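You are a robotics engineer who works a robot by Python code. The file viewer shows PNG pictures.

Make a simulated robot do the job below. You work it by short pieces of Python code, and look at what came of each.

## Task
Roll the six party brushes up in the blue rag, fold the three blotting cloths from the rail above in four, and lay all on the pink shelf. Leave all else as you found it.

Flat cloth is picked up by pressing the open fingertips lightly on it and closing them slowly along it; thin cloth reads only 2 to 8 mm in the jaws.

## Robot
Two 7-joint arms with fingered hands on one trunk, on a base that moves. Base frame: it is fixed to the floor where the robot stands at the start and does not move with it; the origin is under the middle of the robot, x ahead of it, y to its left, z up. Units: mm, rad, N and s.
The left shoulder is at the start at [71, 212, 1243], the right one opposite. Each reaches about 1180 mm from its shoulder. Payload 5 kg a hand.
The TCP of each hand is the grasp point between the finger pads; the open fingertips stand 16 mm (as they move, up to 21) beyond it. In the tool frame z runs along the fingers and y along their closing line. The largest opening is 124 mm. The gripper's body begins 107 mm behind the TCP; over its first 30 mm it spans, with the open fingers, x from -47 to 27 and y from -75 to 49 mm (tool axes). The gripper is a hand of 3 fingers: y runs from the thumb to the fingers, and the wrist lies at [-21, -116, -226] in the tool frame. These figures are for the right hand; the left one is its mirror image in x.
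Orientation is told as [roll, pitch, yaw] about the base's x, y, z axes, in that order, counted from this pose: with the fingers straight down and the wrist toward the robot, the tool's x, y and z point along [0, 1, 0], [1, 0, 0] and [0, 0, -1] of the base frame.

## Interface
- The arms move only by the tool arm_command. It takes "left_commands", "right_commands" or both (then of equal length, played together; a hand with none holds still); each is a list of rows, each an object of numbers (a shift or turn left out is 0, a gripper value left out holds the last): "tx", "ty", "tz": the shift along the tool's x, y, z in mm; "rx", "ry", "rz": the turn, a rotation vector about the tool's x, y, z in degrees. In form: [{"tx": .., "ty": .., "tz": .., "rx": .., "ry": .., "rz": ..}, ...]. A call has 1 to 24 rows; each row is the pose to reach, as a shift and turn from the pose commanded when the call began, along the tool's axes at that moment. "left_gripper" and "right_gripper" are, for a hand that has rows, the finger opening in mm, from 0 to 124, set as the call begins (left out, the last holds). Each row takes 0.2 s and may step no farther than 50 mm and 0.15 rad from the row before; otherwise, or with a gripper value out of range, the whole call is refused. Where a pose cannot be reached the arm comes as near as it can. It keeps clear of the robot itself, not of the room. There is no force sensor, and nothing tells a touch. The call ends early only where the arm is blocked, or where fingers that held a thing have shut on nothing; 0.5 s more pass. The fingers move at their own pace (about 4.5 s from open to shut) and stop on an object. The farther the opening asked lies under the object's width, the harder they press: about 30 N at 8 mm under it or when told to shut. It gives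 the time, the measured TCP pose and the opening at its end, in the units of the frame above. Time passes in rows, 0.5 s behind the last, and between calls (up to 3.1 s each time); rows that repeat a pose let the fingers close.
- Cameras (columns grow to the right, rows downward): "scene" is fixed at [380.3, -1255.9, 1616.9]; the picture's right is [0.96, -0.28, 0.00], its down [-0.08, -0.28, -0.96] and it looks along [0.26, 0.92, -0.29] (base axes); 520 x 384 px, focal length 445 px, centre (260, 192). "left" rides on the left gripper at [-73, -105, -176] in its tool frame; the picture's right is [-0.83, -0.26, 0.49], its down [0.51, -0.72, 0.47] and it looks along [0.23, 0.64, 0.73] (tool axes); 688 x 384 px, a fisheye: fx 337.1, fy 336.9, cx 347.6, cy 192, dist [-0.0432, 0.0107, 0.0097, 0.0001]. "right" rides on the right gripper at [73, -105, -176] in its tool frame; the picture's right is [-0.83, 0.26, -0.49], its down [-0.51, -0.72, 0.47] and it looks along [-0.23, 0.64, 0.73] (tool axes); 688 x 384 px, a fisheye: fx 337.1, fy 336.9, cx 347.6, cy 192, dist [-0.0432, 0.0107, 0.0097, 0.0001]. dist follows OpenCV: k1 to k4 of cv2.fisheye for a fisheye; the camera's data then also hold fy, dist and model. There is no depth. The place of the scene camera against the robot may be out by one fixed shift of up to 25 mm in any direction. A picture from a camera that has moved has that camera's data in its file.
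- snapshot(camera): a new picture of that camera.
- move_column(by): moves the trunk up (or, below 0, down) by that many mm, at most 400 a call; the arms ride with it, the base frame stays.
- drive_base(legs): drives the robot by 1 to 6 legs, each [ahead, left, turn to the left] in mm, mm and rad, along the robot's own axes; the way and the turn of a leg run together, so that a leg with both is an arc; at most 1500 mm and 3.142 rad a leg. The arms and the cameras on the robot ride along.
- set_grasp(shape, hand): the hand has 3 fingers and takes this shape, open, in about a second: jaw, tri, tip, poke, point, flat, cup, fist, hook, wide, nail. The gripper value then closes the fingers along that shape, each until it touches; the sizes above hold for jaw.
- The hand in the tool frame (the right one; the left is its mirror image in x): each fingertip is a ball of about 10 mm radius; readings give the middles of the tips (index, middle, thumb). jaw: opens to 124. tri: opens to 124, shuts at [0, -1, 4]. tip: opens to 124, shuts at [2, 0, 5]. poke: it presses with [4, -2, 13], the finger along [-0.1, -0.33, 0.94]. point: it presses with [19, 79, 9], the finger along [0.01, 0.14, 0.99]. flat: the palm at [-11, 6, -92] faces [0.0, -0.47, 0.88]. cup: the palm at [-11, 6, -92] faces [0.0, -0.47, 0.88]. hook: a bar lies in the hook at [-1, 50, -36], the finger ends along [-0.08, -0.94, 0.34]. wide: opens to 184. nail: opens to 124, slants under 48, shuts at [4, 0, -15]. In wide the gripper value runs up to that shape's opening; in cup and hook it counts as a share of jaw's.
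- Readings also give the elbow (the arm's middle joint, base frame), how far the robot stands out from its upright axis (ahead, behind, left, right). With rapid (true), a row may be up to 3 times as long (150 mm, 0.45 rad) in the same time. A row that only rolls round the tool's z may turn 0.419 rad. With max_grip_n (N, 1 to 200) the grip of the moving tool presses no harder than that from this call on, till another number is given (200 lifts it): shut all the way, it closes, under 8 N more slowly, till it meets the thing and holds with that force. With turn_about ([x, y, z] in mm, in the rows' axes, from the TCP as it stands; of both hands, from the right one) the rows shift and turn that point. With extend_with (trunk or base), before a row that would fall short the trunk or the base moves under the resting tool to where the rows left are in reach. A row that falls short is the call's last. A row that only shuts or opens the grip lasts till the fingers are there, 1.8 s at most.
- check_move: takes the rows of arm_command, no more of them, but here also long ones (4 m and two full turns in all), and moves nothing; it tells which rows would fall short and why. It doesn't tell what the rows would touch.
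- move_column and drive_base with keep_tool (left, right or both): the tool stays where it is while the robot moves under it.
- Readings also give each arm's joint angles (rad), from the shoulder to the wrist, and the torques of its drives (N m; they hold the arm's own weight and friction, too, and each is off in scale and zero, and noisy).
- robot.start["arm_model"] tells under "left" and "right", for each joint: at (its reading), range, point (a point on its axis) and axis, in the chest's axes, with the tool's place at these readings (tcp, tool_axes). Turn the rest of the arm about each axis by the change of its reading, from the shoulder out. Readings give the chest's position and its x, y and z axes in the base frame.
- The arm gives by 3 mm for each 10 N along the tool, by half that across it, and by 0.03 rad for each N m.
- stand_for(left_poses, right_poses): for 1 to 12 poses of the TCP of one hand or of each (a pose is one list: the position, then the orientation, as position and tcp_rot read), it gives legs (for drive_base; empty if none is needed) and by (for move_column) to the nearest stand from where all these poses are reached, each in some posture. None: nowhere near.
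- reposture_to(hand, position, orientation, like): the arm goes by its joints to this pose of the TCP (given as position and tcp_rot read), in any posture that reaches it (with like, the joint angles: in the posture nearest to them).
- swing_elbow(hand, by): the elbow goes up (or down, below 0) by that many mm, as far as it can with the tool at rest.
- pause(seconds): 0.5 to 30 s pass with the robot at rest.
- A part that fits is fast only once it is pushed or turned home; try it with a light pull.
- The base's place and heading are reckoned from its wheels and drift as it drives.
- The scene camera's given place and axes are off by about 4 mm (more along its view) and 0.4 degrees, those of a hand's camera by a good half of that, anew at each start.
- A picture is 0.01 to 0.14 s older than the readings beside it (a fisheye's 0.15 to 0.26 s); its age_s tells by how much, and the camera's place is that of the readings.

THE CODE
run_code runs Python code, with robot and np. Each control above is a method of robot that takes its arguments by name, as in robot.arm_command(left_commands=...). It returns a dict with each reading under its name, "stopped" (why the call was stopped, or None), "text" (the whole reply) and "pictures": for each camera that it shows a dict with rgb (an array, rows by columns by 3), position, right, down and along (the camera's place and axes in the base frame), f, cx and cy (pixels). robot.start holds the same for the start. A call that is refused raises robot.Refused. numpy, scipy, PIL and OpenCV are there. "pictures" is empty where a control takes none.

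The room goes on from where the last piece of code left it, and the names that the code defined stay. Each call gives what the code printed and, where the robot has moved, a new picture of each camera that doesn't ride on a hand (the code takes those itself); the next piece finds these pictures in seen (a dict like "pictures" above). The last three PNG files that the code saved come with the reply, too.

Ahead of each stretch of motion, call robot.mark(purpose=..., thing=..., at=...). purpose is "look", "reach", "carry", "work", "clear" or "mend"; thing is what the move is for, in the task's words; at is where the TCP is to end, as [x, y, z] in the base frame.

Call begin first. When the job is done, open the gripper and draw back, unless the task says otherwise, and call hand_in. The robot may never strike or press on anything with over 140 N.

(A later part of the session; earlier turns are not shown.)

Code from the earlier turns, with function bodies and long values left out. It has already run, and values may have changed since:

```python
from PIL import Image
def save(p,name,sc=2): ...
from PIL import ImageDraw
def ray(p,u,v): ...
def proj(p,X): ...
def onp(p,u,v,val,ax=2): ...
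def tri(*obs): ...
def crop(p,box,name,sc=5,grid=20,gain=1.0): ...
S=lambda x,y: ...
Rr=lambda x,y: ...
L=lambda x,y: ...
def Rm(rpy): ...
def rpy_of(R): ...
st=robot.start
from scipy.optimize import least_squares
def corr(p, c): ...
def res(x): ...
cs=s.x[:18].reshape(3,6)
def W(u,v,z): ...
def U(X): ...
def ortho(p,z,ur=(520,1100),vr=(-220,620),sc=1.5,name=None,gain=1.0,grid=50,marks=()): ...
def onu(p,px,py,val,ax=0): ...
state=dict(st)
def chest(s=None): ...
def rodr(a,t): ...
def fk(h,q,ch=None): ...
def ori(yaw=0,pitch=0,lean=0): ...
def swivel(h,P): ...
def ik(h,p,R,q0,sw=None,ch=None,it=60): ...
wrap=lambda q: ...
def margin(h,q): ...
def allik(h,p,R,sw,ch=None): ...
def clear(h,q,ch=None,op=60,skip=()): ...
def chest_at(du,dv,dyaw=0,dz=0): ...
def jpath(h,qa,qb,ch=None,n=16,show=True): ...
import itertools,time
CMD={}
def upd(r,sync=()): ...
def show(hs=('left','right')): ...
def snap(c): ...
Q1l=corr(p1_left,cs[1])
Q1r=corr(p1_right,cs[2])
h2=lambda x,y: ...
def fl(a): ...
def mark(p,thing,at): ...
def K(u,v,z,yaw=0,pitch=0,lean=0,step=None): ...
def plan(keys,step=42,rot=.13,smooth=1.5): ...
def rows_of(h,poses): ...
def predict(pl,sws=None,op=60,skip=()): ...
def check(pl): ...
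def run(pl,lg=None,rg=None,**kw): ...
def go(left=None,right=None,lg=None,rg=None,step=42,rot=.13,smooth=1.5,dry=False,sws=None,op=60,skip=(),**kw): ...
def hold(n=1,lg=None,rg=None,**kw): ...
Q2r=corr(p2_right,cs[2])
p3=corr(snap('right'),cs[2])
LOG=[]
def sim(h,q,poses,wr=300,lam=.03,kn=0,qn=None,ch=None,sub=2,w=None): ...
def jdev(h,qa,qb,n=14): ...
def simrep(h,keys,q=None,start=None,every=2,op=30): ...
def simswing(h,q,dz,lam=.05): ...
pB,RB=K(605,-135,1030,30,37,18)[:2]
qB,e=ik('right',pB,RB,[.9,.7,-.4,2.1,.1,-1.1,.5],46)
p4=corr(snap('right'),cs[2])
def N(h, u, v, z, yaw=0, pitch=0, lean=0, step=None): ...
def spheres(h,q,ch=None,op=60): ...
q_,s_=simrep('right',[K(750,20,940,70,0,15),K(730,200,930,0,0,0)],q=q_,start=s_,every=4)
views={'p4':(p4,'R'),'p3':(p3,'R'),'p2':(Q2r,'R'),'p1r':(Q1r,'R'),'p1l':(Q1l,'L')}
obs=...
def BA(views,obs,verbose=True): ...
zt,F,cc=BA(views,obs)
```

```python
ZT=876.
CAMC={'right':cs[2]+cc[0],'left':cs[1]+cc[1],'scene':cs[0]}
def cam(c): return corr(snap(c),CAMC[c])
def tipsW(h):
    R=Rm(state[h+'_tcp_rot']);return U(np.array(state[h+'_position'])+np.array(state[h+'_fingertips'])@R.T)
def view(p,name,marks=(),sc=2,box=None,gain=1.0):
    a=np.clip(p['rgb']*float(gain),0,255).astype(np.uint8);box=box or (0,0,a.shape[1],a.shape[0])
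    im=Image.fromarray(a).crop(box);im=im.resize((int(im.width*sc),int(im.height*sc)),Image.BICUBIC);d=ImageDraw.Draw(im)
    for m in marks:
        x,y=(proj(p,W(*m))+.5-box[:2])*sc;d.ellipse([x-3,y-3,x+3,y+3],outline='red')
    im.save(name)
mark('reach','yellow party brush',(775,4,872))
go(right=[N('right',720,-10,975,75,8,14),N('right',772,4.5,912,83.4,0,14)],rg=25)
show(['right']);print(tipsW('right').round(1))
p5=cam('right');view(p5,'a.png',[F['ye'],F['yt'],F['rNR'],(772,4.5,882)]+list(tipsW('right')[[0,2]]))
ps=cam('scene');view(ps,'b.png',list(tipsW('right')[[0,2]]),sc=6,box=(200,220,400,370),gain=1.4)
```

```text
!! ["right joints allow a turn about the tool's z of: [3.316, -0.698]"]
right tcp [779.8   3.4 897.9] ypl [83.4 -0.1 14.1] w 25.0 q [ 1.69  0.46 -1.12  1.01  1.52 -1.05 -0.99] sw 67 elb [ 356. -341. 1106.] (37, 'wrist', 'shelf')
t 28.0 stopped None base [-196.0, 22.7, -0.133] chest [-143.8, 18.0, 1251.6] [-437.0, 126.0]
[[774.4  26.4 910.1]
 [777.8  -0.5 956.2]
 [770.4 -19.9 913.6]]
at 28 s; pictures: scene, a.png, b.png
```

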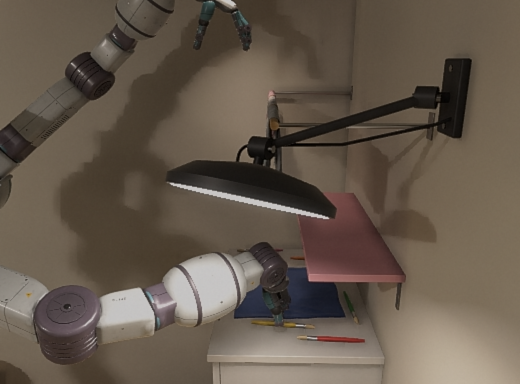

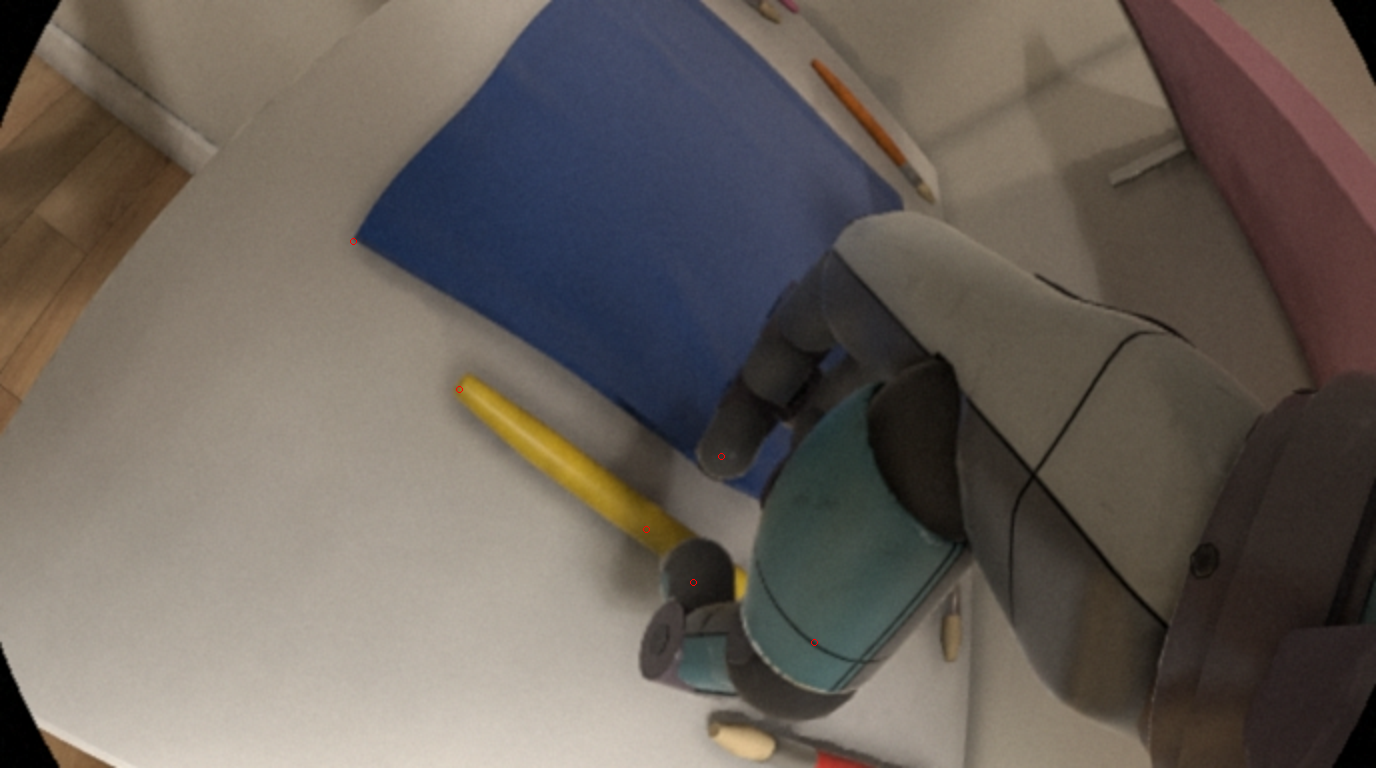

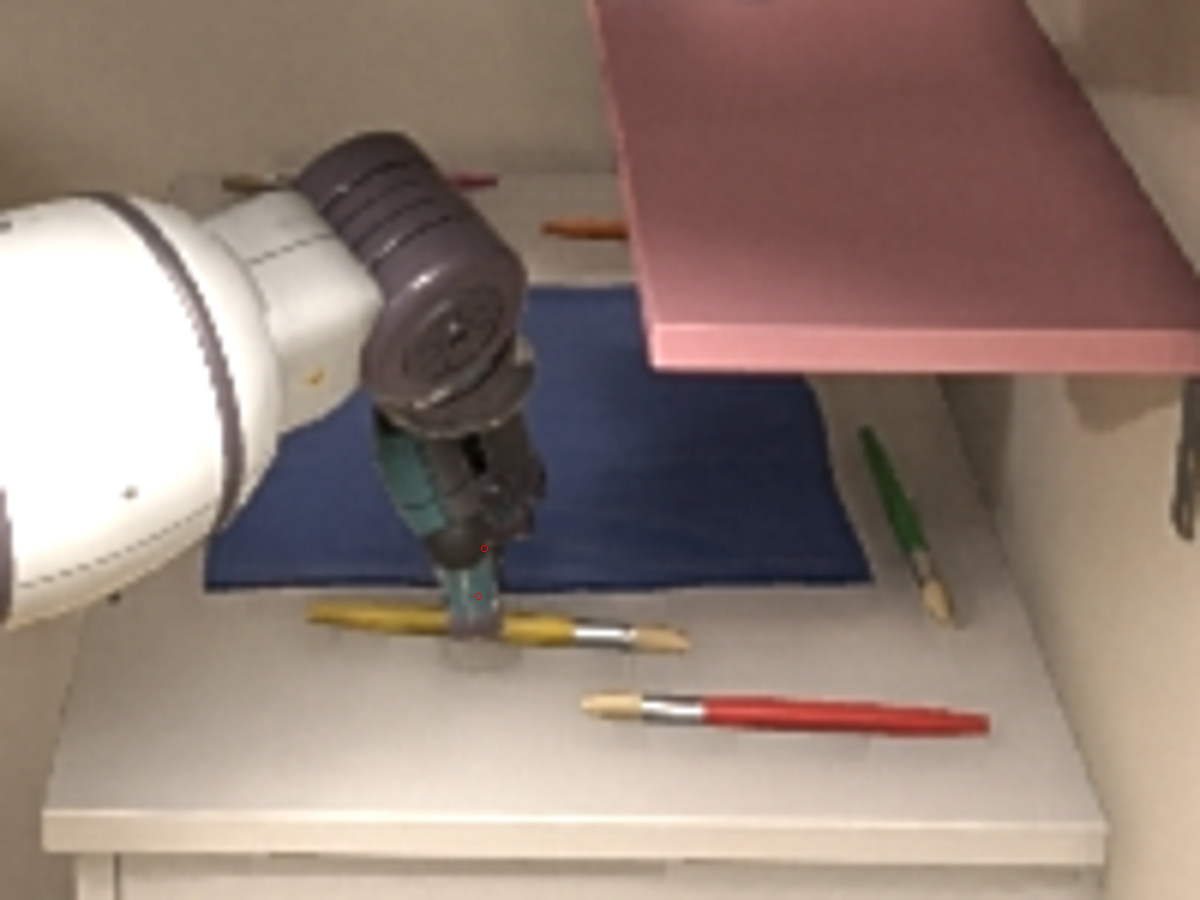

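```python
print(state['right_fingertips'],state['right_joint torques'])
go(right=[N('right',772,5,886,83.4,0,14)],step=12,smooth=1)
show(['right']);print(tipsW('right').round(1),U(state['right_position'])-U(CMD['right'][0]),state['right_fingertips'],state['right_joint torques'])
p6=cam('right');view(p6,'a.png',[F['ye'],F['yt'],F['rNR'],(772,4.5,882)]+list(tipsW('right')[[0,2]]),sc=4,box=(170,80,480,384),gain=1.4)
ps=cam('scene');view(ps,'b.png',list(tipsW('right')[[0,2]]),sc=12,box=(240,290,330,350),gain=1.4)
```

```text
[[4.7, 22.2, -13.8], [-12.7, -4.2, -56.9], [2.6, -24.2, -16.8]] [51.34, 1.99, 13.05, 7.12, 1.08, 0.96, 0.11]
!! ["right joints allow a turn about the tool's z of: [3.316, -0.698]"]
 off right [0.4 0.5 1.7]
right tcp [779.9   4.7 874.1] ypl [83.5  0.1 14.2] w 25.2 q [ 1.66  0.45 -1.11  0.99  1.51 -1.03 -1.02] sw 67 elb [ 354. -337. 1094.] (39, 'knuckle', 'table')
t 29.1 stopped None base [-196.0, 22.7, -0.133] chest [-144.2, 18.3, 1251.6] [-437.0, 126.0]
[[773.6  27.9 887.5]
 [777.8   0.6 932.4]
 [770.6 -18.6 889.7]] [0.43713055 0.54295183 1.68674831] [[5.3, 22.4, -15.1], [-12.7, -4.2, -56.9], [2.6, -24.2, -16.8]] [47.31, 3.3, 11.4, 6.23, 0.97, 0.46, 0.11]
at 29 s; pictures: scene, a.png, b.png
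```

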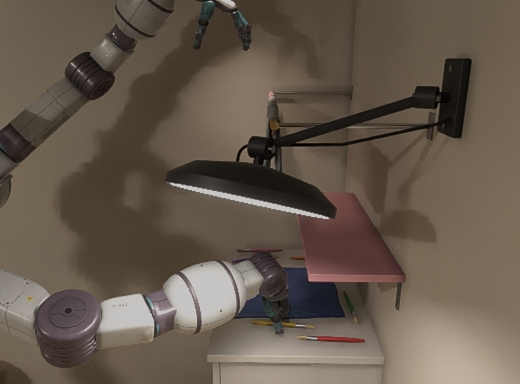

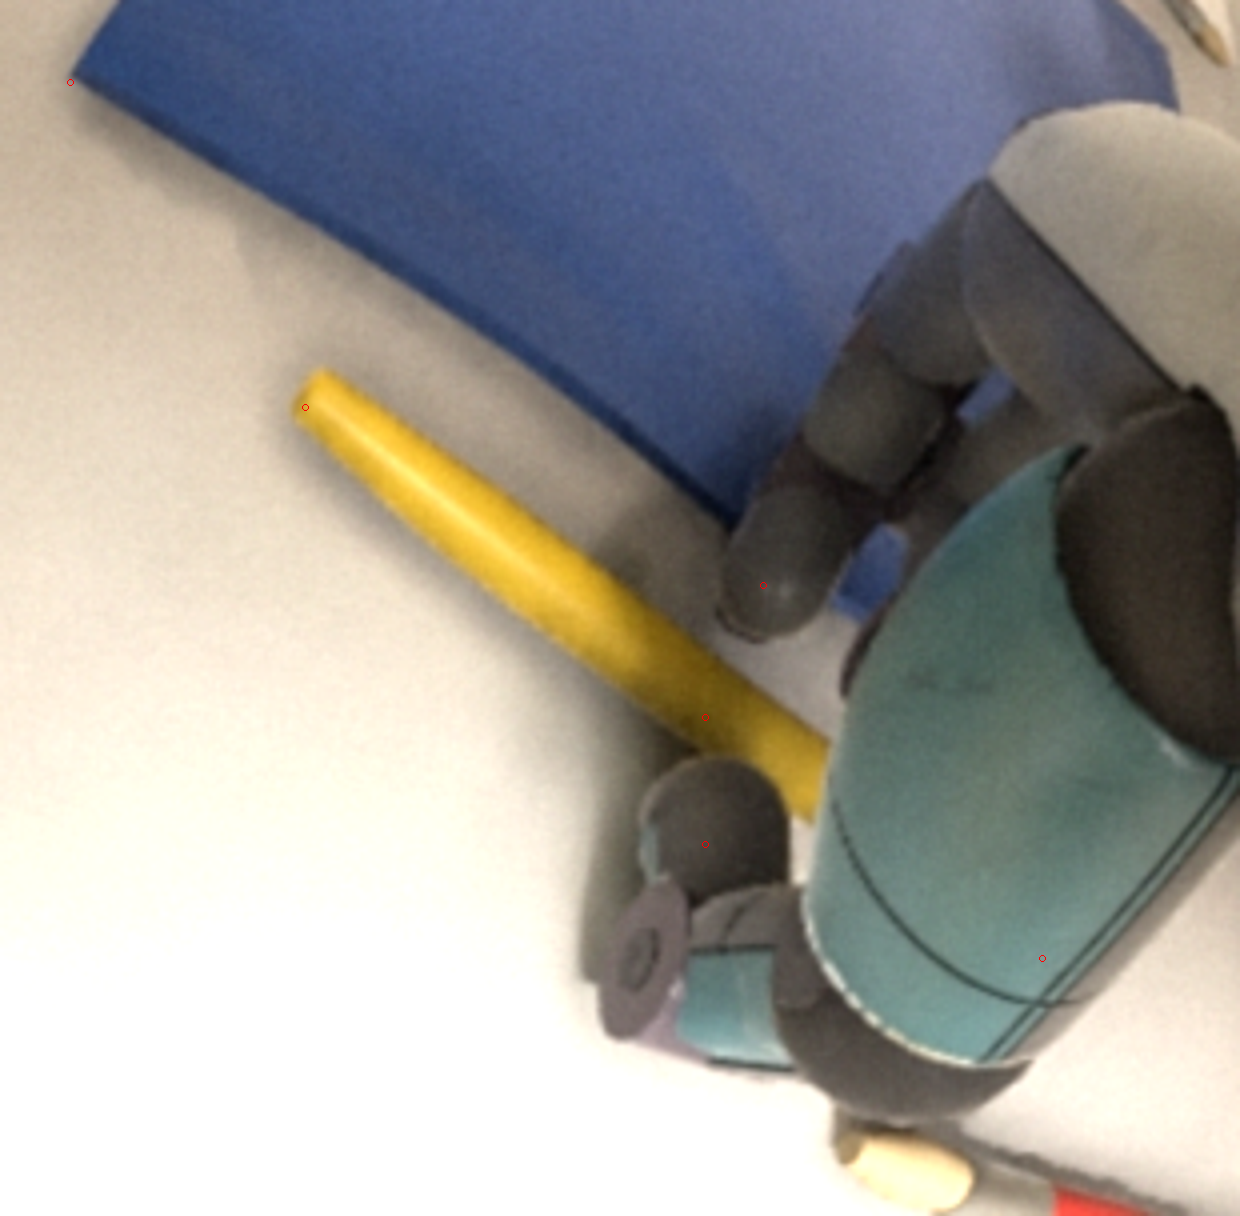

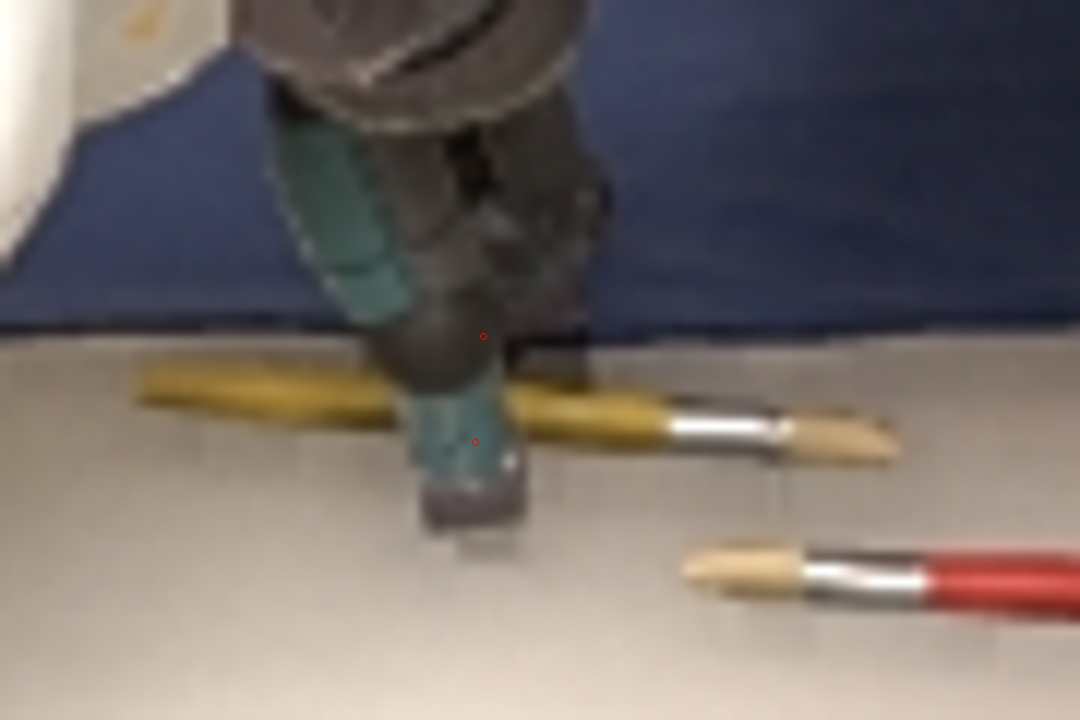

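```python
hold(1,rg=0,max_grip_n=6);print(state['right_grip_width'],state['right_fingertips'],state['t'])
mark('carry','yellow party brush',(705,200,880))
go(right=[N('right',772,5,906,83.4,0,14,step=8),N('right',765,10,930,80,0,13,step=20)],smooth=1)
print(state['right_grip_width'],state['right_fingertips'],state['t'])
p7=cam('right');view(p7,'a.png',list(tipsW('right')[[0,2]]),sc=3,box=(120,0,560,384),gain=1.3)
```

```text
!! ["right joints allow a turn about the tool's z of: [3.316, -0.698]"]
8.9 [[6.7, 12.8, -15.8], [-12.9, -4.7, -63.0], [3.0, -15.4, -16.0]] 30.8
!! ["right joints allow a turn about the tool's z of: [3.316, -0.873]"]
7.3 [[5.9, 12.4, -13.7], [-13.4, -4.4, -66.1], [3.0, -15.4, -16.0]] 32.5
at 33 s; pictures: scene, a.png
```

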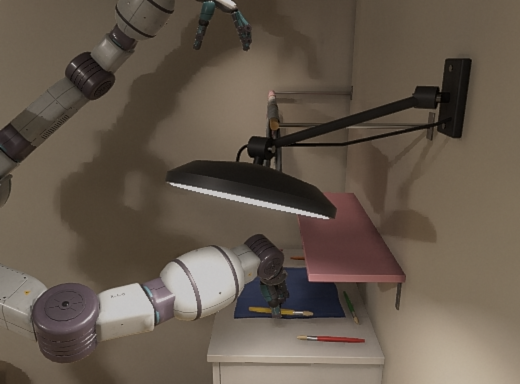

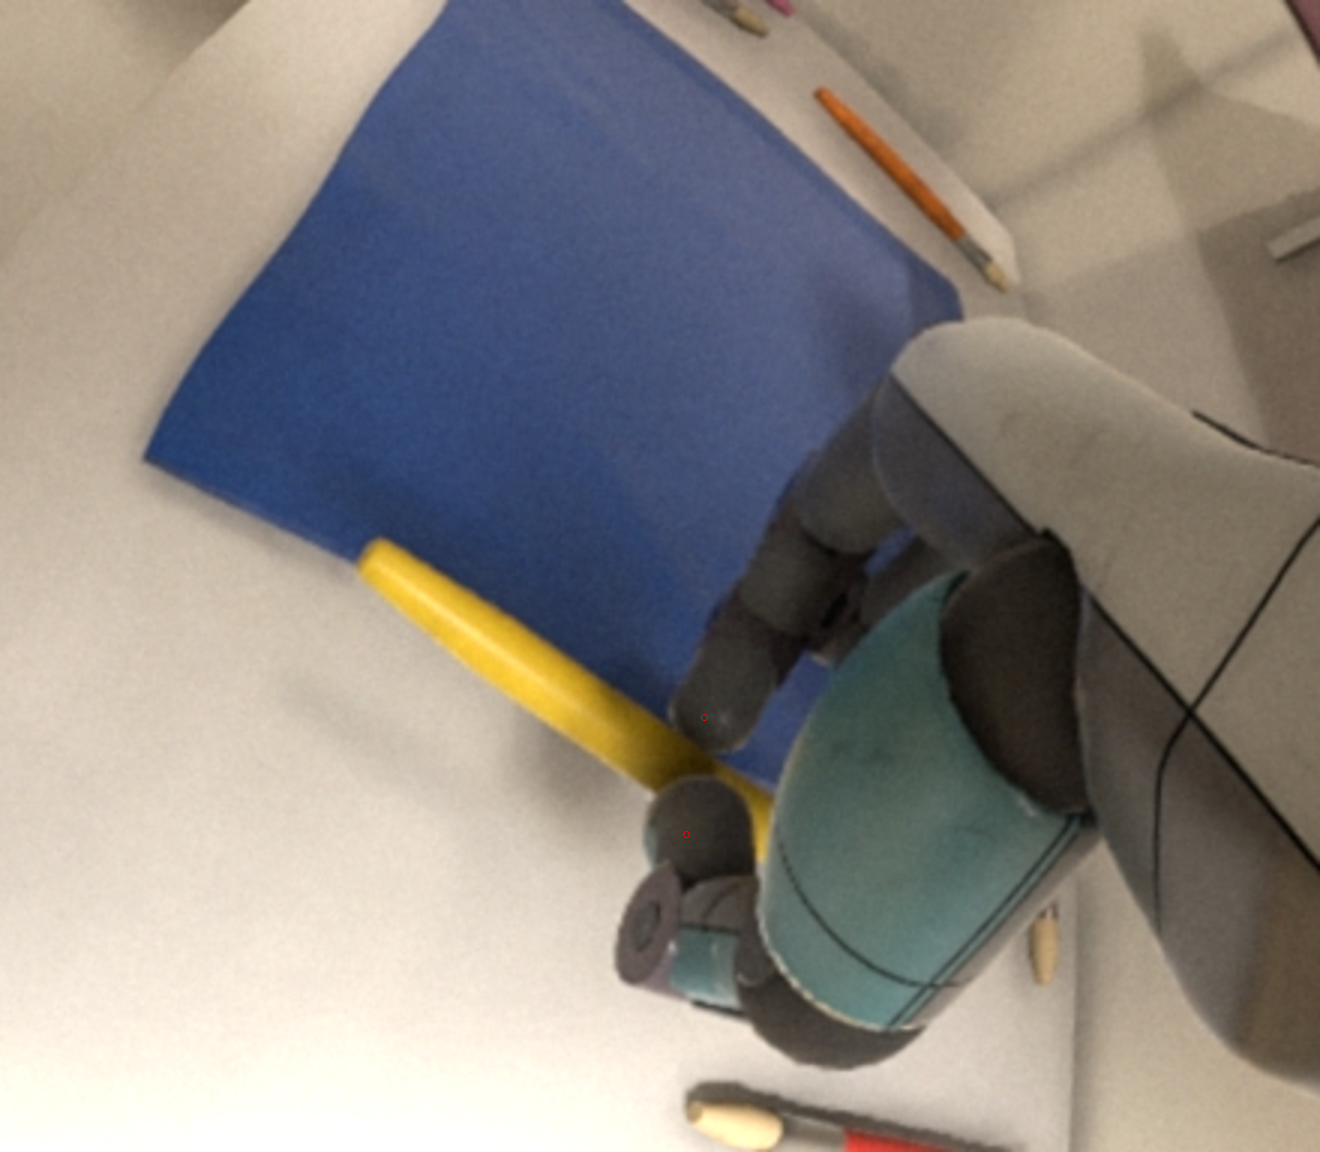

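```python
simrep('right',[N('right',760,120,940,30,0,14),N('right',768,209,915,0,0,14),N('right',768,209,891,0,0,14)],every=4);print()
CMD['left']=(np.array(state['left_position']),Rm(state['left_tcp_rot']))
simrep('left',[K(560,280,1520,15,25,0),K(560,290,1250,35,30,0),K(600,370,1020,60,15,0)],every=2,op=124);print()
simrep('left',[K(550,250,1520,30,25,0),K(550,250,1250,60,30,0),K(600,370,1020,80,15,0)],every=2,op=124);
```

```text
0 [772.  14. 917.] [ 1.71  0.48 -1.14  1.09  1.45 -1.03 -0.8 ] sw 68 elb [ 357. -349. 1114.] (49, 'wrist', 'shelf') err 0
4 [767.  74. 923.] [ 1.74  0.41 -1.25  1.2   0.99 -1.02  0.03] sw 72 elb [ 366. -317. 1122.] (74, 'palm', 'shelf') err 0
8 [765. 144. 918.] [ 1.77  0.2  -1.3   1.07  0.66 -1.25  0.65] sw 72 elb [ 375. -214. 1128.] (73, 'palm', 'shelf') err 0
12 [768. 201. 877.] [ 1.78 -0.06 -1.33  0.71  0.55 -1.33  0.92] sw 71 elb [ 355.  -92. 1129.] (42, 'knuckle', 'table') err 0

0 [ 595.  291. 1619.] [ 2.68  0.37 -1.28  0.81  1.35 -1.75  0.42] sw 75 elb [ 172.  386. 1527.] (126, 'elbow', 'leftwall') err 0
2 [ 575.  285. 1563.] [ 2.59  0.61 -1.28  1.35  1.23 -1.62  0.73] sw 78 elb [ 140.  485. 1470.] (28, 'elbow', 'leftwall') err 0
4 [ 560.  281. 1496.] [ 2.52  0.74 -1.32  1.69  1.05 -1.55  0.98] sw 82 elb [ 116.  535. 1425.] (-20, 'elbow', 'leftwall') err 0
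6 [ 560.  284. 1415.] [ 2.45  0.78 -1.39  1.84  0.92 -1.58  1.17] sw 85 elb [ 115.  550. 1395.] (-33, 'elbow', 'leftwall') err 0
8 [ 560.  287. 1335.] [ 2.37  0.8  -1.46  1.95  0.78 -1.64  1.35] sw 89 elb [ 121.  556. 1365.] (-38, 'elbow', 'leftwall') err 0
10 [ 561.  292. 1255.] [ 2.29  0.79 -1.53  2.01  0.65 -1.71  1.51] sw 91 elb [ 134.  555. 1334.] (-38, 'elbow', 'leftwall') err 0
12 [ 572.  315. 1179.] [ 2.2   0.77 -1.58  1.95  0.63 -1.76  1.62] sw 92 elb [ 147.  551. 1302.] (-34, 'elbow', 'leftwall') err 0
14 [ 585.  341. 1103.] [ 2.11  0.75 -1.6   1.85  0.64 -1.78  1.72] sw 92 elb [ 158.  545. 1270.] (-28, 'elbow', 'leftwall') err 0
16 [ 598.  365. 1033.] [ 2.03  0.72 -1.61  1.73  0.66 -1.78  1.79] sw 91 elb [ 169.  536. 1238.] (-18, 'elbow', 'leftwall') err 0
17 [ 600.  370. 1020.] [ 2.01  0.72 -1.61  1.71  0.67 -1.77  1.8 ] sw 91 elb [ 172.  533. 1232.] (-16, 'elbow', 'leftwall') err 0

0 [ 595.  289. 1621.] [ 2.69  0.36 -1.29  0.79  1.34 -1.76  0.42] sw 76 elb [ 173.  380. 1530.] (133, 'elbow', 'leftwall') err 0
2 [ 574.  271. 1575.] [ 2.64  0.53 -1.33  1.27  1.22 -1.71  0.8 ] sw 81 elb [ 150.  453. 1494.] (61, 'elbow', 'leftwall') err 0
4 [ 554.  253. 1524.] [ 2.61  0.61 -1.39  1.6   1.04 -1.74  1.13] sw 88 elb [ 137.  485. 1473.] (31, 'elbow', 'leftwall') err 0
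6 [ 550.  250. 1447.] [ 2.56  0.62 -1.47  1.75  0.92 -1.85  1.36] sw 93 elb [ 148.  490. 1451.] (27, 'elbow', 'leftwall') err 0
8 [ 550.  250. 1365.] [ 2.49  0.6  -1.55  1.83  0.84 -1.97  1.57] sw 97 elb [ 170.  484. 1424.] (32, 'elbow', 'leftwall') err 0
10 [ 550.  250. 1283.] [ 2.49  0.54 -1.73  1.85  0.86 -2.01  1.82] sw 104 elb [ 187.  465. 1423.] (46, 'elbow', 'leftwall') err 5
12 [ 559.  272. 1207.] [ 2.46  0.52 -1.86  1.81  0.92 -2.01  2.  ] sw 108 elb [ 198.  459. 1409.] (49, 'elbow', 'leftwall') err 1
14 [ 575.  310. 1136.] [ 2.36  0.55 -1.88  1.73  0.93 -1.97  2.07] sw 107 elb [ 206.  472. 1367.] (37, 'elbow', 'leftwall') err 0
16 [ 590.  347. 1064.] [ 2.26  0.56 -1.89  1.62  0.95 -1.91  2.12] sw 105 elb [ 211.  479. 1326.] (29, 'elbow', 'leftwall') err 0
18 [ 600.  370. 1020.] [ 2.2   0.57 -1.89  1.54  0.97 -1.87  2.13] sw 105 elb [ 215.  481. 1300.] (28, 'elbow', 'leftwall') err 0
at 33 s; pictures: none, as the robot has not moved
```

```python
def toswivel(h,q,sw):
    p,R,P,A=fk(h,q);s0=swivel(h,P);qq=np.array(q)
    for s in np.linspace(s0,sw,8): qq,e=ik(h,p,R,qq,s)
    print(' swing to',sw,qq.round(2),'dz',round(fk(h,qq)[2][3][2]-P[3][2]),'margin',margin(h,qq).min().round(2));return qq
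q_,s_=simrep('left',[K(590,280,1600,10,32,0)],every=2,op=124)
q_=toswivel('left',q_,30)
q_,s_=simrep('left',[K(560,290,1480,10,52,0),K(560,320,1200,20,45,0),K(590,380,1000,55,20,10)],q=q_,start=s_,every=2,op=124)
```

```text
0 [ 598.  291. 1628.] [ 2.69  0.35 -1.28  0.76  1.35 -1.74  0.38] sw 75 elb [ 173.  376. 1533.] (137, 'elbow', 'leftwall') err 0
2 [ 594.  286. 1615.] [ 2.64  0.53 -1.27  1.16  1.26 -1.58  0.59] sw 76 elb [ 150.  452. 1496.] (61, 'elbow', 'leftwall') err 0
4 [ 591.  281. 1602.] [ 2.59  0.65 -1.27  1.45  1.11 -1.43  0.76] sw 77 elb [ 128.  501. 1463.] (12, 'elbow', 'leftwall') err 0
5 [ 590.  280. 1600.] [ 2.58  0.67 -1.27  1.49  1.07 -1.4   0.79] sw 78 elb [ 124.  509. 1457.] (5, 'elbow', 'leftwall') err 0
 swing to 30 [ 2.13  0.31 -0.41  1.49  0.45 -1.81  0.37] dz -138 margin 0.2
0 [ 587.  281. 1586.] [ 2.09  0.33 -0.4   1.56  0.44 -1.79  0.39] sw 30 elb [ 266.  401. 1298.] (89, 'elbow', 'leftwall') err 0
2 [ 568.  287. 1513.] [ 1.83  0.42 -0.37  1.89  0.35 -1.63  0.46] sw 32 elb [ 242.  441. 1185.] (49, 'elbow', 'leftwall') err 0
4 [ 560.  295. 1433.] [ 1.63  0.48 -0.37  2.06  0.24 -1.54  0.53] sw 34 elb [ 207.  462. 1103.] (29, 'elbow', 'leftwall') err 0
6 [ 560.  304. 1352.] [ 1.48  0.51 -0.38  2.12  0.16 -1.52  0.58] sw 36 elb [ 175.  469. 1048.] (22, 'elbow', 'leftwall') err 0
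8 [ 560.  312. 1271.] [ 1.34  0.54 -0.4   2.16  0.06 -1.48  0.64] sw 38 elb [138. 473. 999.] (18, 'elbow', 'leftwall') err 0
10 [ 562.  323. 1192.] [ 1.21  0.54 -0.42  2.16 -0.04 -1.47  0.71] sw 38 elb [104. 468. 958.] (23, 'elbow', 'leftwall') err 0
12 [ 572.  345. 1118.] [ 1.15  0.48 -0.42  2.08 -0.15 -1.57  0.83] sw 36 elb [100. 440. 930.] (50, 'elbow', 'leftwall') err 0
14 [ 583.  367. 1045.] [ 1.12  0.41 -0.4   1.96 -0.22 -1.66  0.94] sw 32 elb [102. 411. 910.] (77, 'elbow', 'leftwall') err 0
16 [ 590.  380. 1000.] [ 1.11  0.37 -0.38  1.87 -0.24 -1.7   1.01] sw 30 elb [105. 394. 901.] (94, 'elbow', 'leftwall') err 0
at 33 s; pictures: none, as the robot has not moved
```

```python
for sw in (45,35):
    q_=toswivel('left',state['left_joint angles'],sw)
    q_,s_=simrep('left',[K(575,265,1550,15,42,0),K(550,260,1430,20,55,0),K(550,290,1200,28,45,0),K(590,370,1000,55,20,10)],q=q_,every=2,op=124)
```

```text
swing to 45 [ 2.57  0.22 -0.76  0.66  0.84 -1.92  0.25] dz -37 margin 0.09
0 [ 597.  290. 1625.] [ 2.52  0.26 -0.75  0.78  0.84 -1.92  0.3 ] sw 45 elb [ 221.  350. 1485.] (146, 'elbow', 'leftwall') err 0
2 [ 589.  281. 1599.] [ 2.36  0.39 -0.72  1.23  0.79 -1.86  0.49] sw 47 elb [ 228.  414. 1410.] (82, 'elbow', 'leftwall') err 0
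4 [ 581.  272. 1571.] [ 2.22  0.49 -0.72  1.57  0.66 -1.75  0.63] sw 51 elb [ 222.  458. 1347.] (39, 'elbow', 'leftwall') err 0
6 [ 571.  264. 1529.] [ 2.08  0.58 -0.74  1.84  0.48 -1.65  0.77] sw 55 elb [ 207.  493. 1287.] (6, 'elbow', 'leftwall') err 0
8 [ 554.  261. 1448.] [ 1.92  0.67 -0.81  2.07  0.24 -1.62  0.92] sw 61 elb [ 182.  523. 1220.] (-22, 'elbow', 'leftwall') err 0
10 [ 550.  268. 1366.] [ 1.79  0.71 -0.86  2.15  0.13 -1.64  1.01] sw 63 elb [ 162.  536. 1174.] (-34, 'elbow', 'leftwall') err 0
12 [ 550.  279. 1283.] [ 1.69  0.74 -0.9   2.18  0.06 -1.66  1.09] sw 64 elb [ 143.  543. 1136.] (-40, 'elbow', 'leftwall') err 0
14 [ 552.  292. 1201.] [ 1.58  0.75 -0.94  2.18  0.   -1.68  1.16] sw 65 elb [ 125.  546. 1100.] (-42, 'elbow', 'leftwall') err 0
16 [ 565.  320. 1124.] [ 1.49  0.74 -0.92  2.09  0.02 -1.73  1.28] sw 63 elb [ 117.  537. 1068.] (-35, 'elbow', 'leftwall') err 0
18 [ 580.  351. 1048.] [ 1.42  0.71 -0.88  1.96  0.07 -1.75  1.39] sw 61 elb [ 111.  526. 1039.] (-25, 'elbow', 'leftwall') err 0
20 [ 590.  370. 1000.] [ 1.38  0.68 -0.85  1.87  0.11 -1.75  1.44] sw 59 elb [ 109.  517. 1023.] (-18, 'elbow', 'leftwall') err 0
 swing to 35 [ 2.53  0.18 -0.59  0.66  0.66 -1.96  0.2 ] dz -46 margin 0.05
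0 [ 597.  290. 1625.] [ 2.48  0.21 -0.58  0.78  0.66 -1.97  0.25] sw 35 elb [ 235.  333. 1473.] (159, 'elbow', 'leftwall') err 0
2 [ 589.  281. 1599.] [ 2.29  0.31 -0.55  1.23  0.62 -1.93  0.4 ] sw 37 elb [ 251.  386. 1389.] (106, 'elbow', 'leftwall') err 0
4 [ 581.  272. 1571.] [ 2.14  0.39 -0.55  1.57  0.51 -1.82  0.52] sw 40 elb [ 251.  423. 1318.] (70, 'elbow', 'leftwall') err 0
6 [ 571.  264. 1529.] [ 1.98  0.47 -0.57  1.84  0.35 -1.71  0.63] sw 45 elb [ 238.  454. 1247.] (40, 'elbow', 'leftwall') err 0
8 [ 554.  261. 1448.] [ 1.79  0.55 -0.63  2.07  0.15 -1.65  0.76] sw 50 elb [ 210.  483. 1169.] (13, 'elbow', 'leftwall') err 0
10 [ 550.  268. 1366.] [ 1.65  0.59 -0.67  2.15  0.03 -1.65  0.84] sw 52 elb [ 183.  497. 1115.] (0, 'elbow', 'leftwall') err 0
12 [ 550.  279. 1283.] [ 1.53  0.62 -0.71  2.18 -0.03 -1.67  0.91] sw 53 elb [ 157.  504. 1073.] (-7, 'elbow', 'leftwall') err 0
14 [ 552.  292. 1201.] [ 1.42  0.64 -0.74  2.18 -0.1  -1.67  0.98] sw 54 elb [ 130.  507. 1035.] (-10, 'elbow', 'leftwall') err 0
16 [ 565.  320. 1124.] [ 1.34  0.62 -0.71  2.09 -0.1  -1.72  1.09] sw 51 elb [ 118.  496. 1003.] (1, 'elbow', 'leftwall') err 0
18 [ 580.  351. 1048.] [ 1.27  0.58 -0.66  1.96 -0.08 -1.75  1.2 ] sw 48 elb [109. 480. 976.] (14, 'elbow', 'leftwall') err 0
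20 [ 590.  370. 1000.] [ 1.23  0.56 -0.63  1.87 -0.05 -1.75  1.26] sw 46 elb [106. 469. 962.] (24, 'elbow', 'leftwall') err 0
at 33 s; pictures: none, as the robot has not moved
```

```python
def simsum(h,keys,q,start=None,op=30,ch=None):
    keep=CMD[h]
    if start is not None: CMD[h]=start
    pl=plan({h:keys});CMD[h]=keep
    o=sim(h,q,pl[h],ch=ch)
    return min(clear(h,qq,ch,op) for qq in o),round(float(min(margin(h,qq).min() for qq in o[2:])),2),round(swivel(h,fk(h,o[-1],ch)[2])),o[-1],pl[h][-1]
for sw in (35,25):
  q_=toswivel('left',state['left_joint angles'],sw)
  for v,yw,pt,u in itertools.product((200,280),(0,15),(35,50),(575,)):
    print(sw,v,yw,pt,simsum('left',[K(u+10,(v+290)/2,1560,(yw+9)/2,pt*.8,0),K(u,v,1440,yw,pt,0),K(u,v+30,1220,yw+15,pt-8,0),K(600,370,1000,55,20,10)],q_,op=124)[:3])
```

```text
swing to 35 [ 2.53  0.18 -0.59  0.66  0.66 -1.96  0.2 ] dz -46 margin 0.05
35 200 0 35 ((30, 'elbow', 'leftwall'), 0.09, 43)
35 200 0 50 ((32, 'elbow', 'leftwall'), 0.1, 38)
35 200 15 35 ((15, 'elbow', 'leftwall'), 0.07, 50)
35 200 15 50 ((24, 'elbow', 'leftwall'), 0.09, 47)
35 280 0 35 ((4, 'elbow', 'leftwall'), 0.1, 40)
35 280 0 50 ((-1, 'elbow', 'leftwall'), 0.11, 34)
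35 280 15 35 ((9, 'elbow', 'leftwall'), 0.08, 47)
35 280 15 50 ((1, 'elbow', 'leftwall'), 0.09, 43)
 swing to 25 [ 2.51  0.13 -0.42  0.66  0.47 -1.99  0.15] dz -54 margin 0.01
25 200 0 35 ((87, 'elbow', 'leftwall'), 0.03, 30)
25 200 0 50 ((92, 'elbow', 'leftwall'), 0.04, 24)
25 200 15 35 ((63, 'elbow', 'leftwall'), 0.02, 37)
25 200 15 50 ((77, 'elbow', 'leftwall'), 0.03, 34)
25 280 0 35 ((63, 'elbow', 'leftwall'), 0.04, 27)
25 280 0 50 ((63, 'elbow', 'leftwall'), 0.05, 20)
25 280 15 35 ((58, 'elbow', 'leftwall'), 0.03, 34)
25 280 15 50 ((53, 'elbow', 'leftwall'), 0.04, 30)
at 33 s; pictures: none, as the robot has not moved
```

```python
_run=run
def run(pl,lg=None,rg=None,**kw):
    n=len(next(iter(pl.values())));nc=int(np.ceil(n/24));ed=np.linspace(0,n,nc+1).round().astype(int)
    for a,b in zip(ed[:-1],ed[1:]):
        args={h+'_commands':rows_of(h,ps[a:b]) for h,ps in pl.items()}
        if lg is not None: args['left_gripper']=lg
        if rg is not None: args['right_gripper']=rg
        r=upd(robot.arm_command(**args,**kw))
        for h,ps in pl.items(): CMD[h]=ps[b-1]
        extra=[l for l in r['text'].split('\n') if l.split(':')[0] not in st and 'allow a turn' not in l]
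        if extra: print('!!',extra)
        if r['stopped']:
            upd(r,list(pl));print('STOPPED',r['stopped']);raise RuntimeError('stopped')
    for h in pl:
        e=U(np.array(state[h+'_position'])-CMD[h][0])
        if np.abs(e).max()>1.5: print(' off',h,e.round(1))
    return r
go(right=[N('right',762,130,935,28,0,14),N('right',768,209,912,0,0,14),N('right',768,209,891,0,0,14,step=14)])
print(state['right_grip_width'],tipsW('right').round(1))
mark('clear','yellow party brush',(768,209,920))
hold(1,rg=22)
go(right=[N('right',768,209,915,0,0,14,step=25),N('right',745,140,960,20,0,16)])
show(['right'])
p8=cam('right');view(p8,'a.png');ortho(cam('scene'),884,name='b.png',gain=1.3)
```

```text
off right [-0.2  0.6  1.9]
7.3 [[780.1 211.1 891.2]
 [763.3 206.  948.8]
 [751.2 208.5 895.2]]
right tcp [748.1 132.8 945.9] ypl [20.1  0.2 16.1] w 22.7 q [ 1.85  0.26 -1.41  1.18  0.73 -1.28  0.71] sw 79 elb [ 382. -239. 1161.] (63, 'palm', 'shelf')
t 39.5 stopped None base [-196.0, 22.7, -0.133] chest [-143.5, 18.0, 1252.5] [-437.0, 126.0]
at 40 s; pictures: scene, a.png, b.png
```

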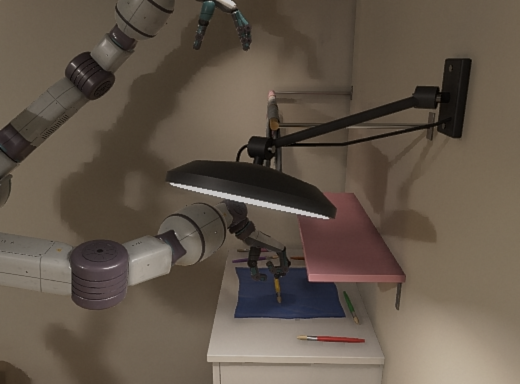

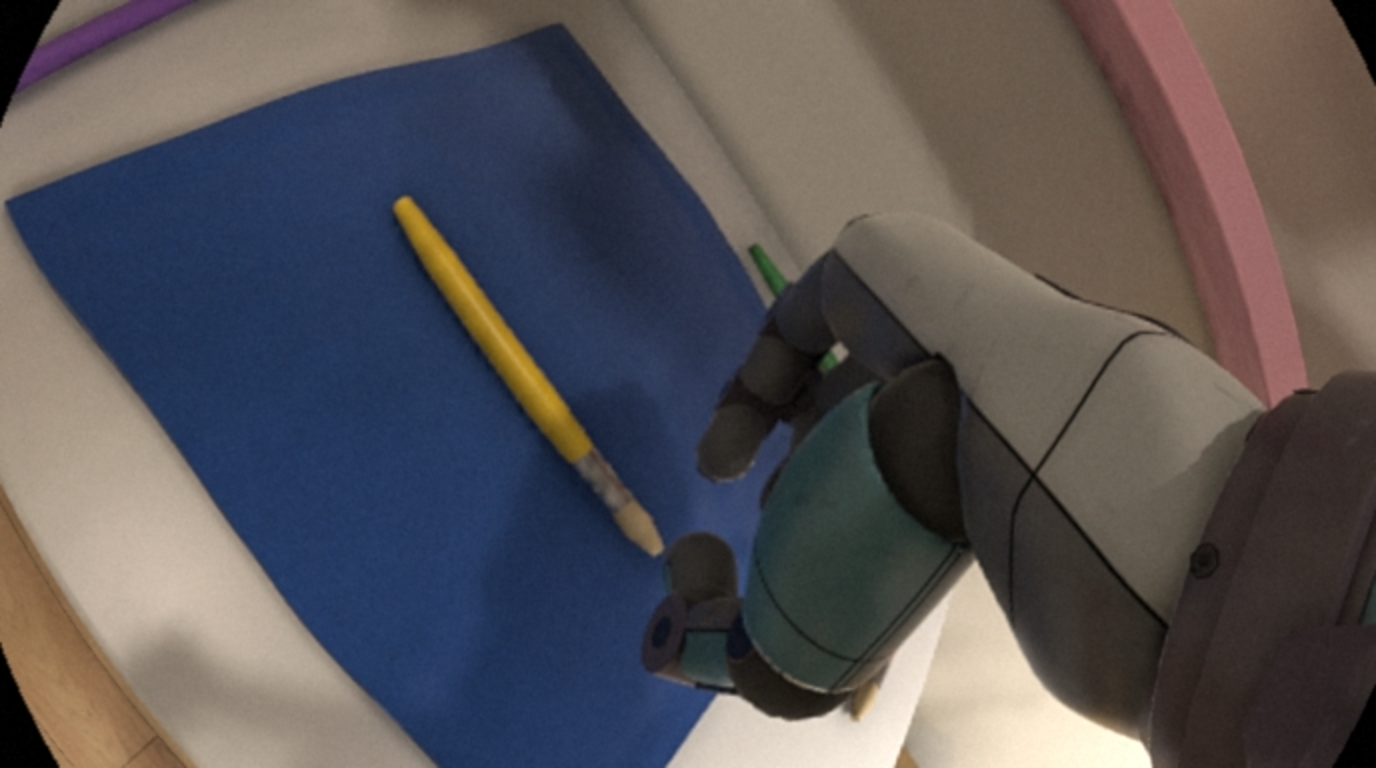

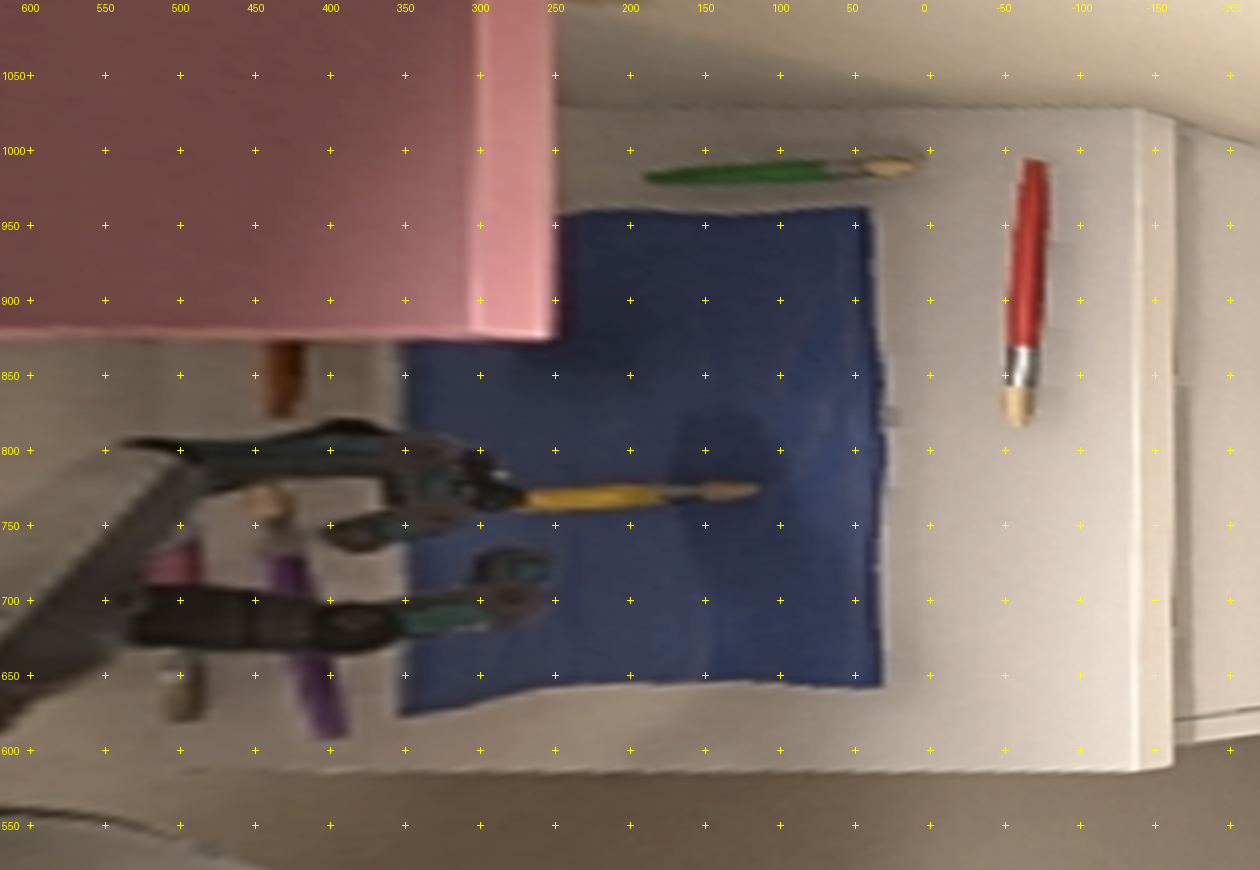

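```python
mark('reach','purple party brush',(700,424,872))
r=upd(robot.swing_elbow(hand='left',by=-53));show(['left'])
r=upd(robot.set_grasp(shape='nail',hand='left'));print(state['left_fingertips'])
CMD['left']=(np.array(state['left_position']),Rm(state['left_tcp_rot']))
kl=[K(590,265,1560,5,34,0),K(580,240,1440,0,42,0),K(580,270,1220,15,34,0)]
simrep('left',kl+[K(600,370,1000,55,20,10)],op=60)
simrep('right',[N('right',760,30,965,55,0,24),N('right',800,-40,960,80,0,30)],every=3);
```

```text
left tcp [ 598.2  291.9 1630.5] ypl [ 9.4 -0.1 -0.2] w 123.8 q [ 2.52  0.16 -0.52  0.66  0.59 -1.98  0.19] sw 31 elb [ 231.  312. 1491.] (179, 'elbow', 'leftwall')
t 41.5 stopped None base [-196.0, 22.7, -0.133] chest [-143.6, 18.2, 1252.1] [-437.0, 126.0]
[[0.1, 70.6, 2.9], [13.1, -3.9, -54.6], [0.2, -72.0, 1.6]]
0 [ 598.  290. 1625.] [ 2.47  0.18 -0.5   0.78  0.59 -1.98  0.22] sw 31 elb [ 239.  325. 1470.] (165, 'elbow', 'leftwall') err 0
2 [ 595.  279. 1598.] [ 2.27  0.27 -0.46  1.2   0.59 -1.93  0.32] sw 30 elb [ 261.  372. 1382.] (118, 'elbow', 'leftwall') err 0
4 [ 591.  268. 1568.] [ 2.09  0.34 -0.42  1.53  0.55 -1.8   0.38] sw 31 elb [ 264.  404. 1300.] (87, 'elbow', 'leftwall') err 0
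6 [ 585.  254. 1505.] [ 1.9   0.39 -0.39  1.77  0.51 -1.68  0.43] sw 32 elb [ 255.  426. 1213.] (65, 'elbow', 'leftwall') err 0
8 [ 580.  243. 1427.] [ 1.71  0.42 -0.38  1.94  0.47 -1.58  0.47] sw 33 elb [ 232.  440. 1132.] (50, 'elbow', 'leftwall') err 0
10 [ 580.  253. 1347.] [ 1.58  0.45 -0.42  2.02  0.36 -1.6   0.54] sw 36 elb [ 208.  448. 1081.] (43, 'elbow', 'leftwall') err 0
12 [ 580.  264. 1267.] [ 1.47  0.48 -0.45  2.06  0.25 -1.61  0.61] sw 38 elb [ 181.  452. 1035.] (39, 'elbow', 'leftwall') err 0
14 [ 583.  283. 1190.] [ 1.36  0.48 -0.48  2.06  0.12 -1.63  0.71] sw 39 elb [155. 450. 995.] (41, 'elbow', 'leftwall') err 0
16 [ 589.  317. 1117.] [ 1.26  0.47 -0.49  2.01 -0.03 -1.67  0.86] sw 38 elb [135. 439. 961.] (51, 'elbow', 'leftwall') err 0
18 [ 596.  350. 1044.] [ 1.19  0.44 -0.48  1.92 -0.14 -1.7   1.  ] sw 36 elb [119. 424. 933.] (66, 'elbow', 'leftwall') err 0
20 [ 600.  370. 1000.] [ 1.16  0.41 -0.46  1.84 -0.19 -1.72  1.09] sw 34 elb [113. 413. 920.] (76, 'elbow', 'leftwall') err 0
0 [749. 125. 947.] [ 1.85  0.28 -1.41  1.2   0.74 -1.26  0.67] sw 79 elb [ 383. -250. 1162.] (63, 'palm', 'shelf') err 0
3 [761.  62. 951.] [ 1.85  0.45 -1.42  1.32  0.86 -1.06  0.29] sw 81 elb [ 373. -332. 1165.] (66, 'palm', 'shelf') err 0
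6 [784.  -0. 951.] [ 1.85  0.58 -1.42  1.32  1.12 -0.84 -0.27] sw 82 elb [ 356. -392. 1167.] (66, 'palm', 'shelf') err 0
9 [811. -42. 949.] [ 1.81  0.62 -1.36  1.21  1.45 -0.77 -0.87] sw 81 elb [ 347. -410. 1159.] (59, 'body', 'shelf') err 0
at 42 s; pictures: scene
```

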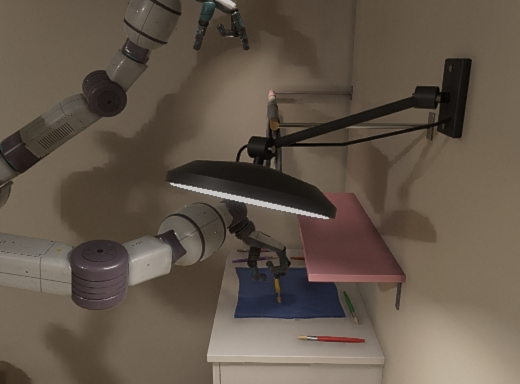

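```python
def gol(left=None,right=None,**kw):
    # like go, but also compares the joints with my model
    keys={h:k for h,k in(('left',left),('right',right)) if k}
    pk={k:kw.pop(k) for k in('step','rot','smooth') if k in kw}
    pl=plan(keys,**pk);pr={h:sim(h,state[h+'_joint angles'],pl[h])[-1] for h in pl};qs={h:np.array(state[h+'_joint angles']) for h in pl};c0=chest()
    r=run(pl,**kw)
    for h in pl:
        LOG.append((h,qs[h],pl[h],np.array(state[h+'_joint angles']),c0))
        print(h,'model sw',round(swivel(h,fk(h,pr[h])[2])),'dq',(np.array(state[h+'_joint angles'])-pr[h]).round(2))
    return r
gol(left=[K(595,250,1560,2,34,0),K(590,210,1430,-3,44,0)],right=[N('right',760,30,965,55,0,24),N('right',800,-40,960,80,0,30)],lg=25,rg=25)
show()
pl_=cam('left');view(pl_,'a.png');p9=cam('right');view(p9,'b.png',[F['rt'],F['re']])
simrep('left',[K(590,230,1220,8,36,0),K(600,370,1000,55,20,10)],op=30,every=3);
```

```text
left model sw 32 dq [ 0.02  0.04 -0.04  0.    0.02  0.02  0.04]
right model sw 81 dq [-0.01  0.    0.01  0.   -0.01  0.   -0.  ]
left tcp [ 588.7  210.5 1429.8] ypl [-3.  44.  -0.3] w 26.1 q [ 1.71  0.43 -0.43  1.94  0.49 -1.49  0.48] sw 35 elb [ 232.  439. 1132.] (52, 'elbow', 'leftwall')
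right tcp [811.2 -42.4 949. ] ypl [79.9  0.1 30.3] w 25.3 q [ 1.81  0.62 -1.35  1.21  1.44 -0.77 -0.87] sw 80 elb [ 347. -411. 1158.] (59, 'body', 'shelf')
t 46.9 stopped None base [-196.0, 22.7, -0.133] chest [-143.7, 18.0, 1252.9] [-437.0, 126.0]
0 [ 590.  211. 1416.] [ 1.69  0.43 -0.43  1.95  0.48 -1.49  0.49] sw 36 elb [ 229.  440. 1123.] (51, 'elbow', 'leftwall') err 0
3 [ 590.  223. 1298.] [ 1.51  0.47 -0.48  2.04  0.34 -1.51  0.59] sw 39 elb [ 193.  449. 1053.] (42, 'elbow', 'leftwall') err 0
6 [ 592.  254. 1182.] [ 1.35  0.48 -0.52  2.06  0.14 -1.55  0.73] sw 40 elb [153. 449. 992.] (43, 'elbow', 'leftwall') err 0
9 [ 596.  321. 1078.] [ 1.22  0.46 -0.51  1.97 -0.07 -1.66  0.95] sw 38 elb [124. 434. 947.] (56, 'elbow', 'leftwall') err 0
12 [ 600.  370. 1000.] [ 1.16  0.43 -0.48  1.84 -0.18 -1.72  1.1 ] sw 36 elb [112. 418. 924.] (71, 'elbow', 'leftwall') err 0
at 47 s; pictures: scene, a.png, b.png
```

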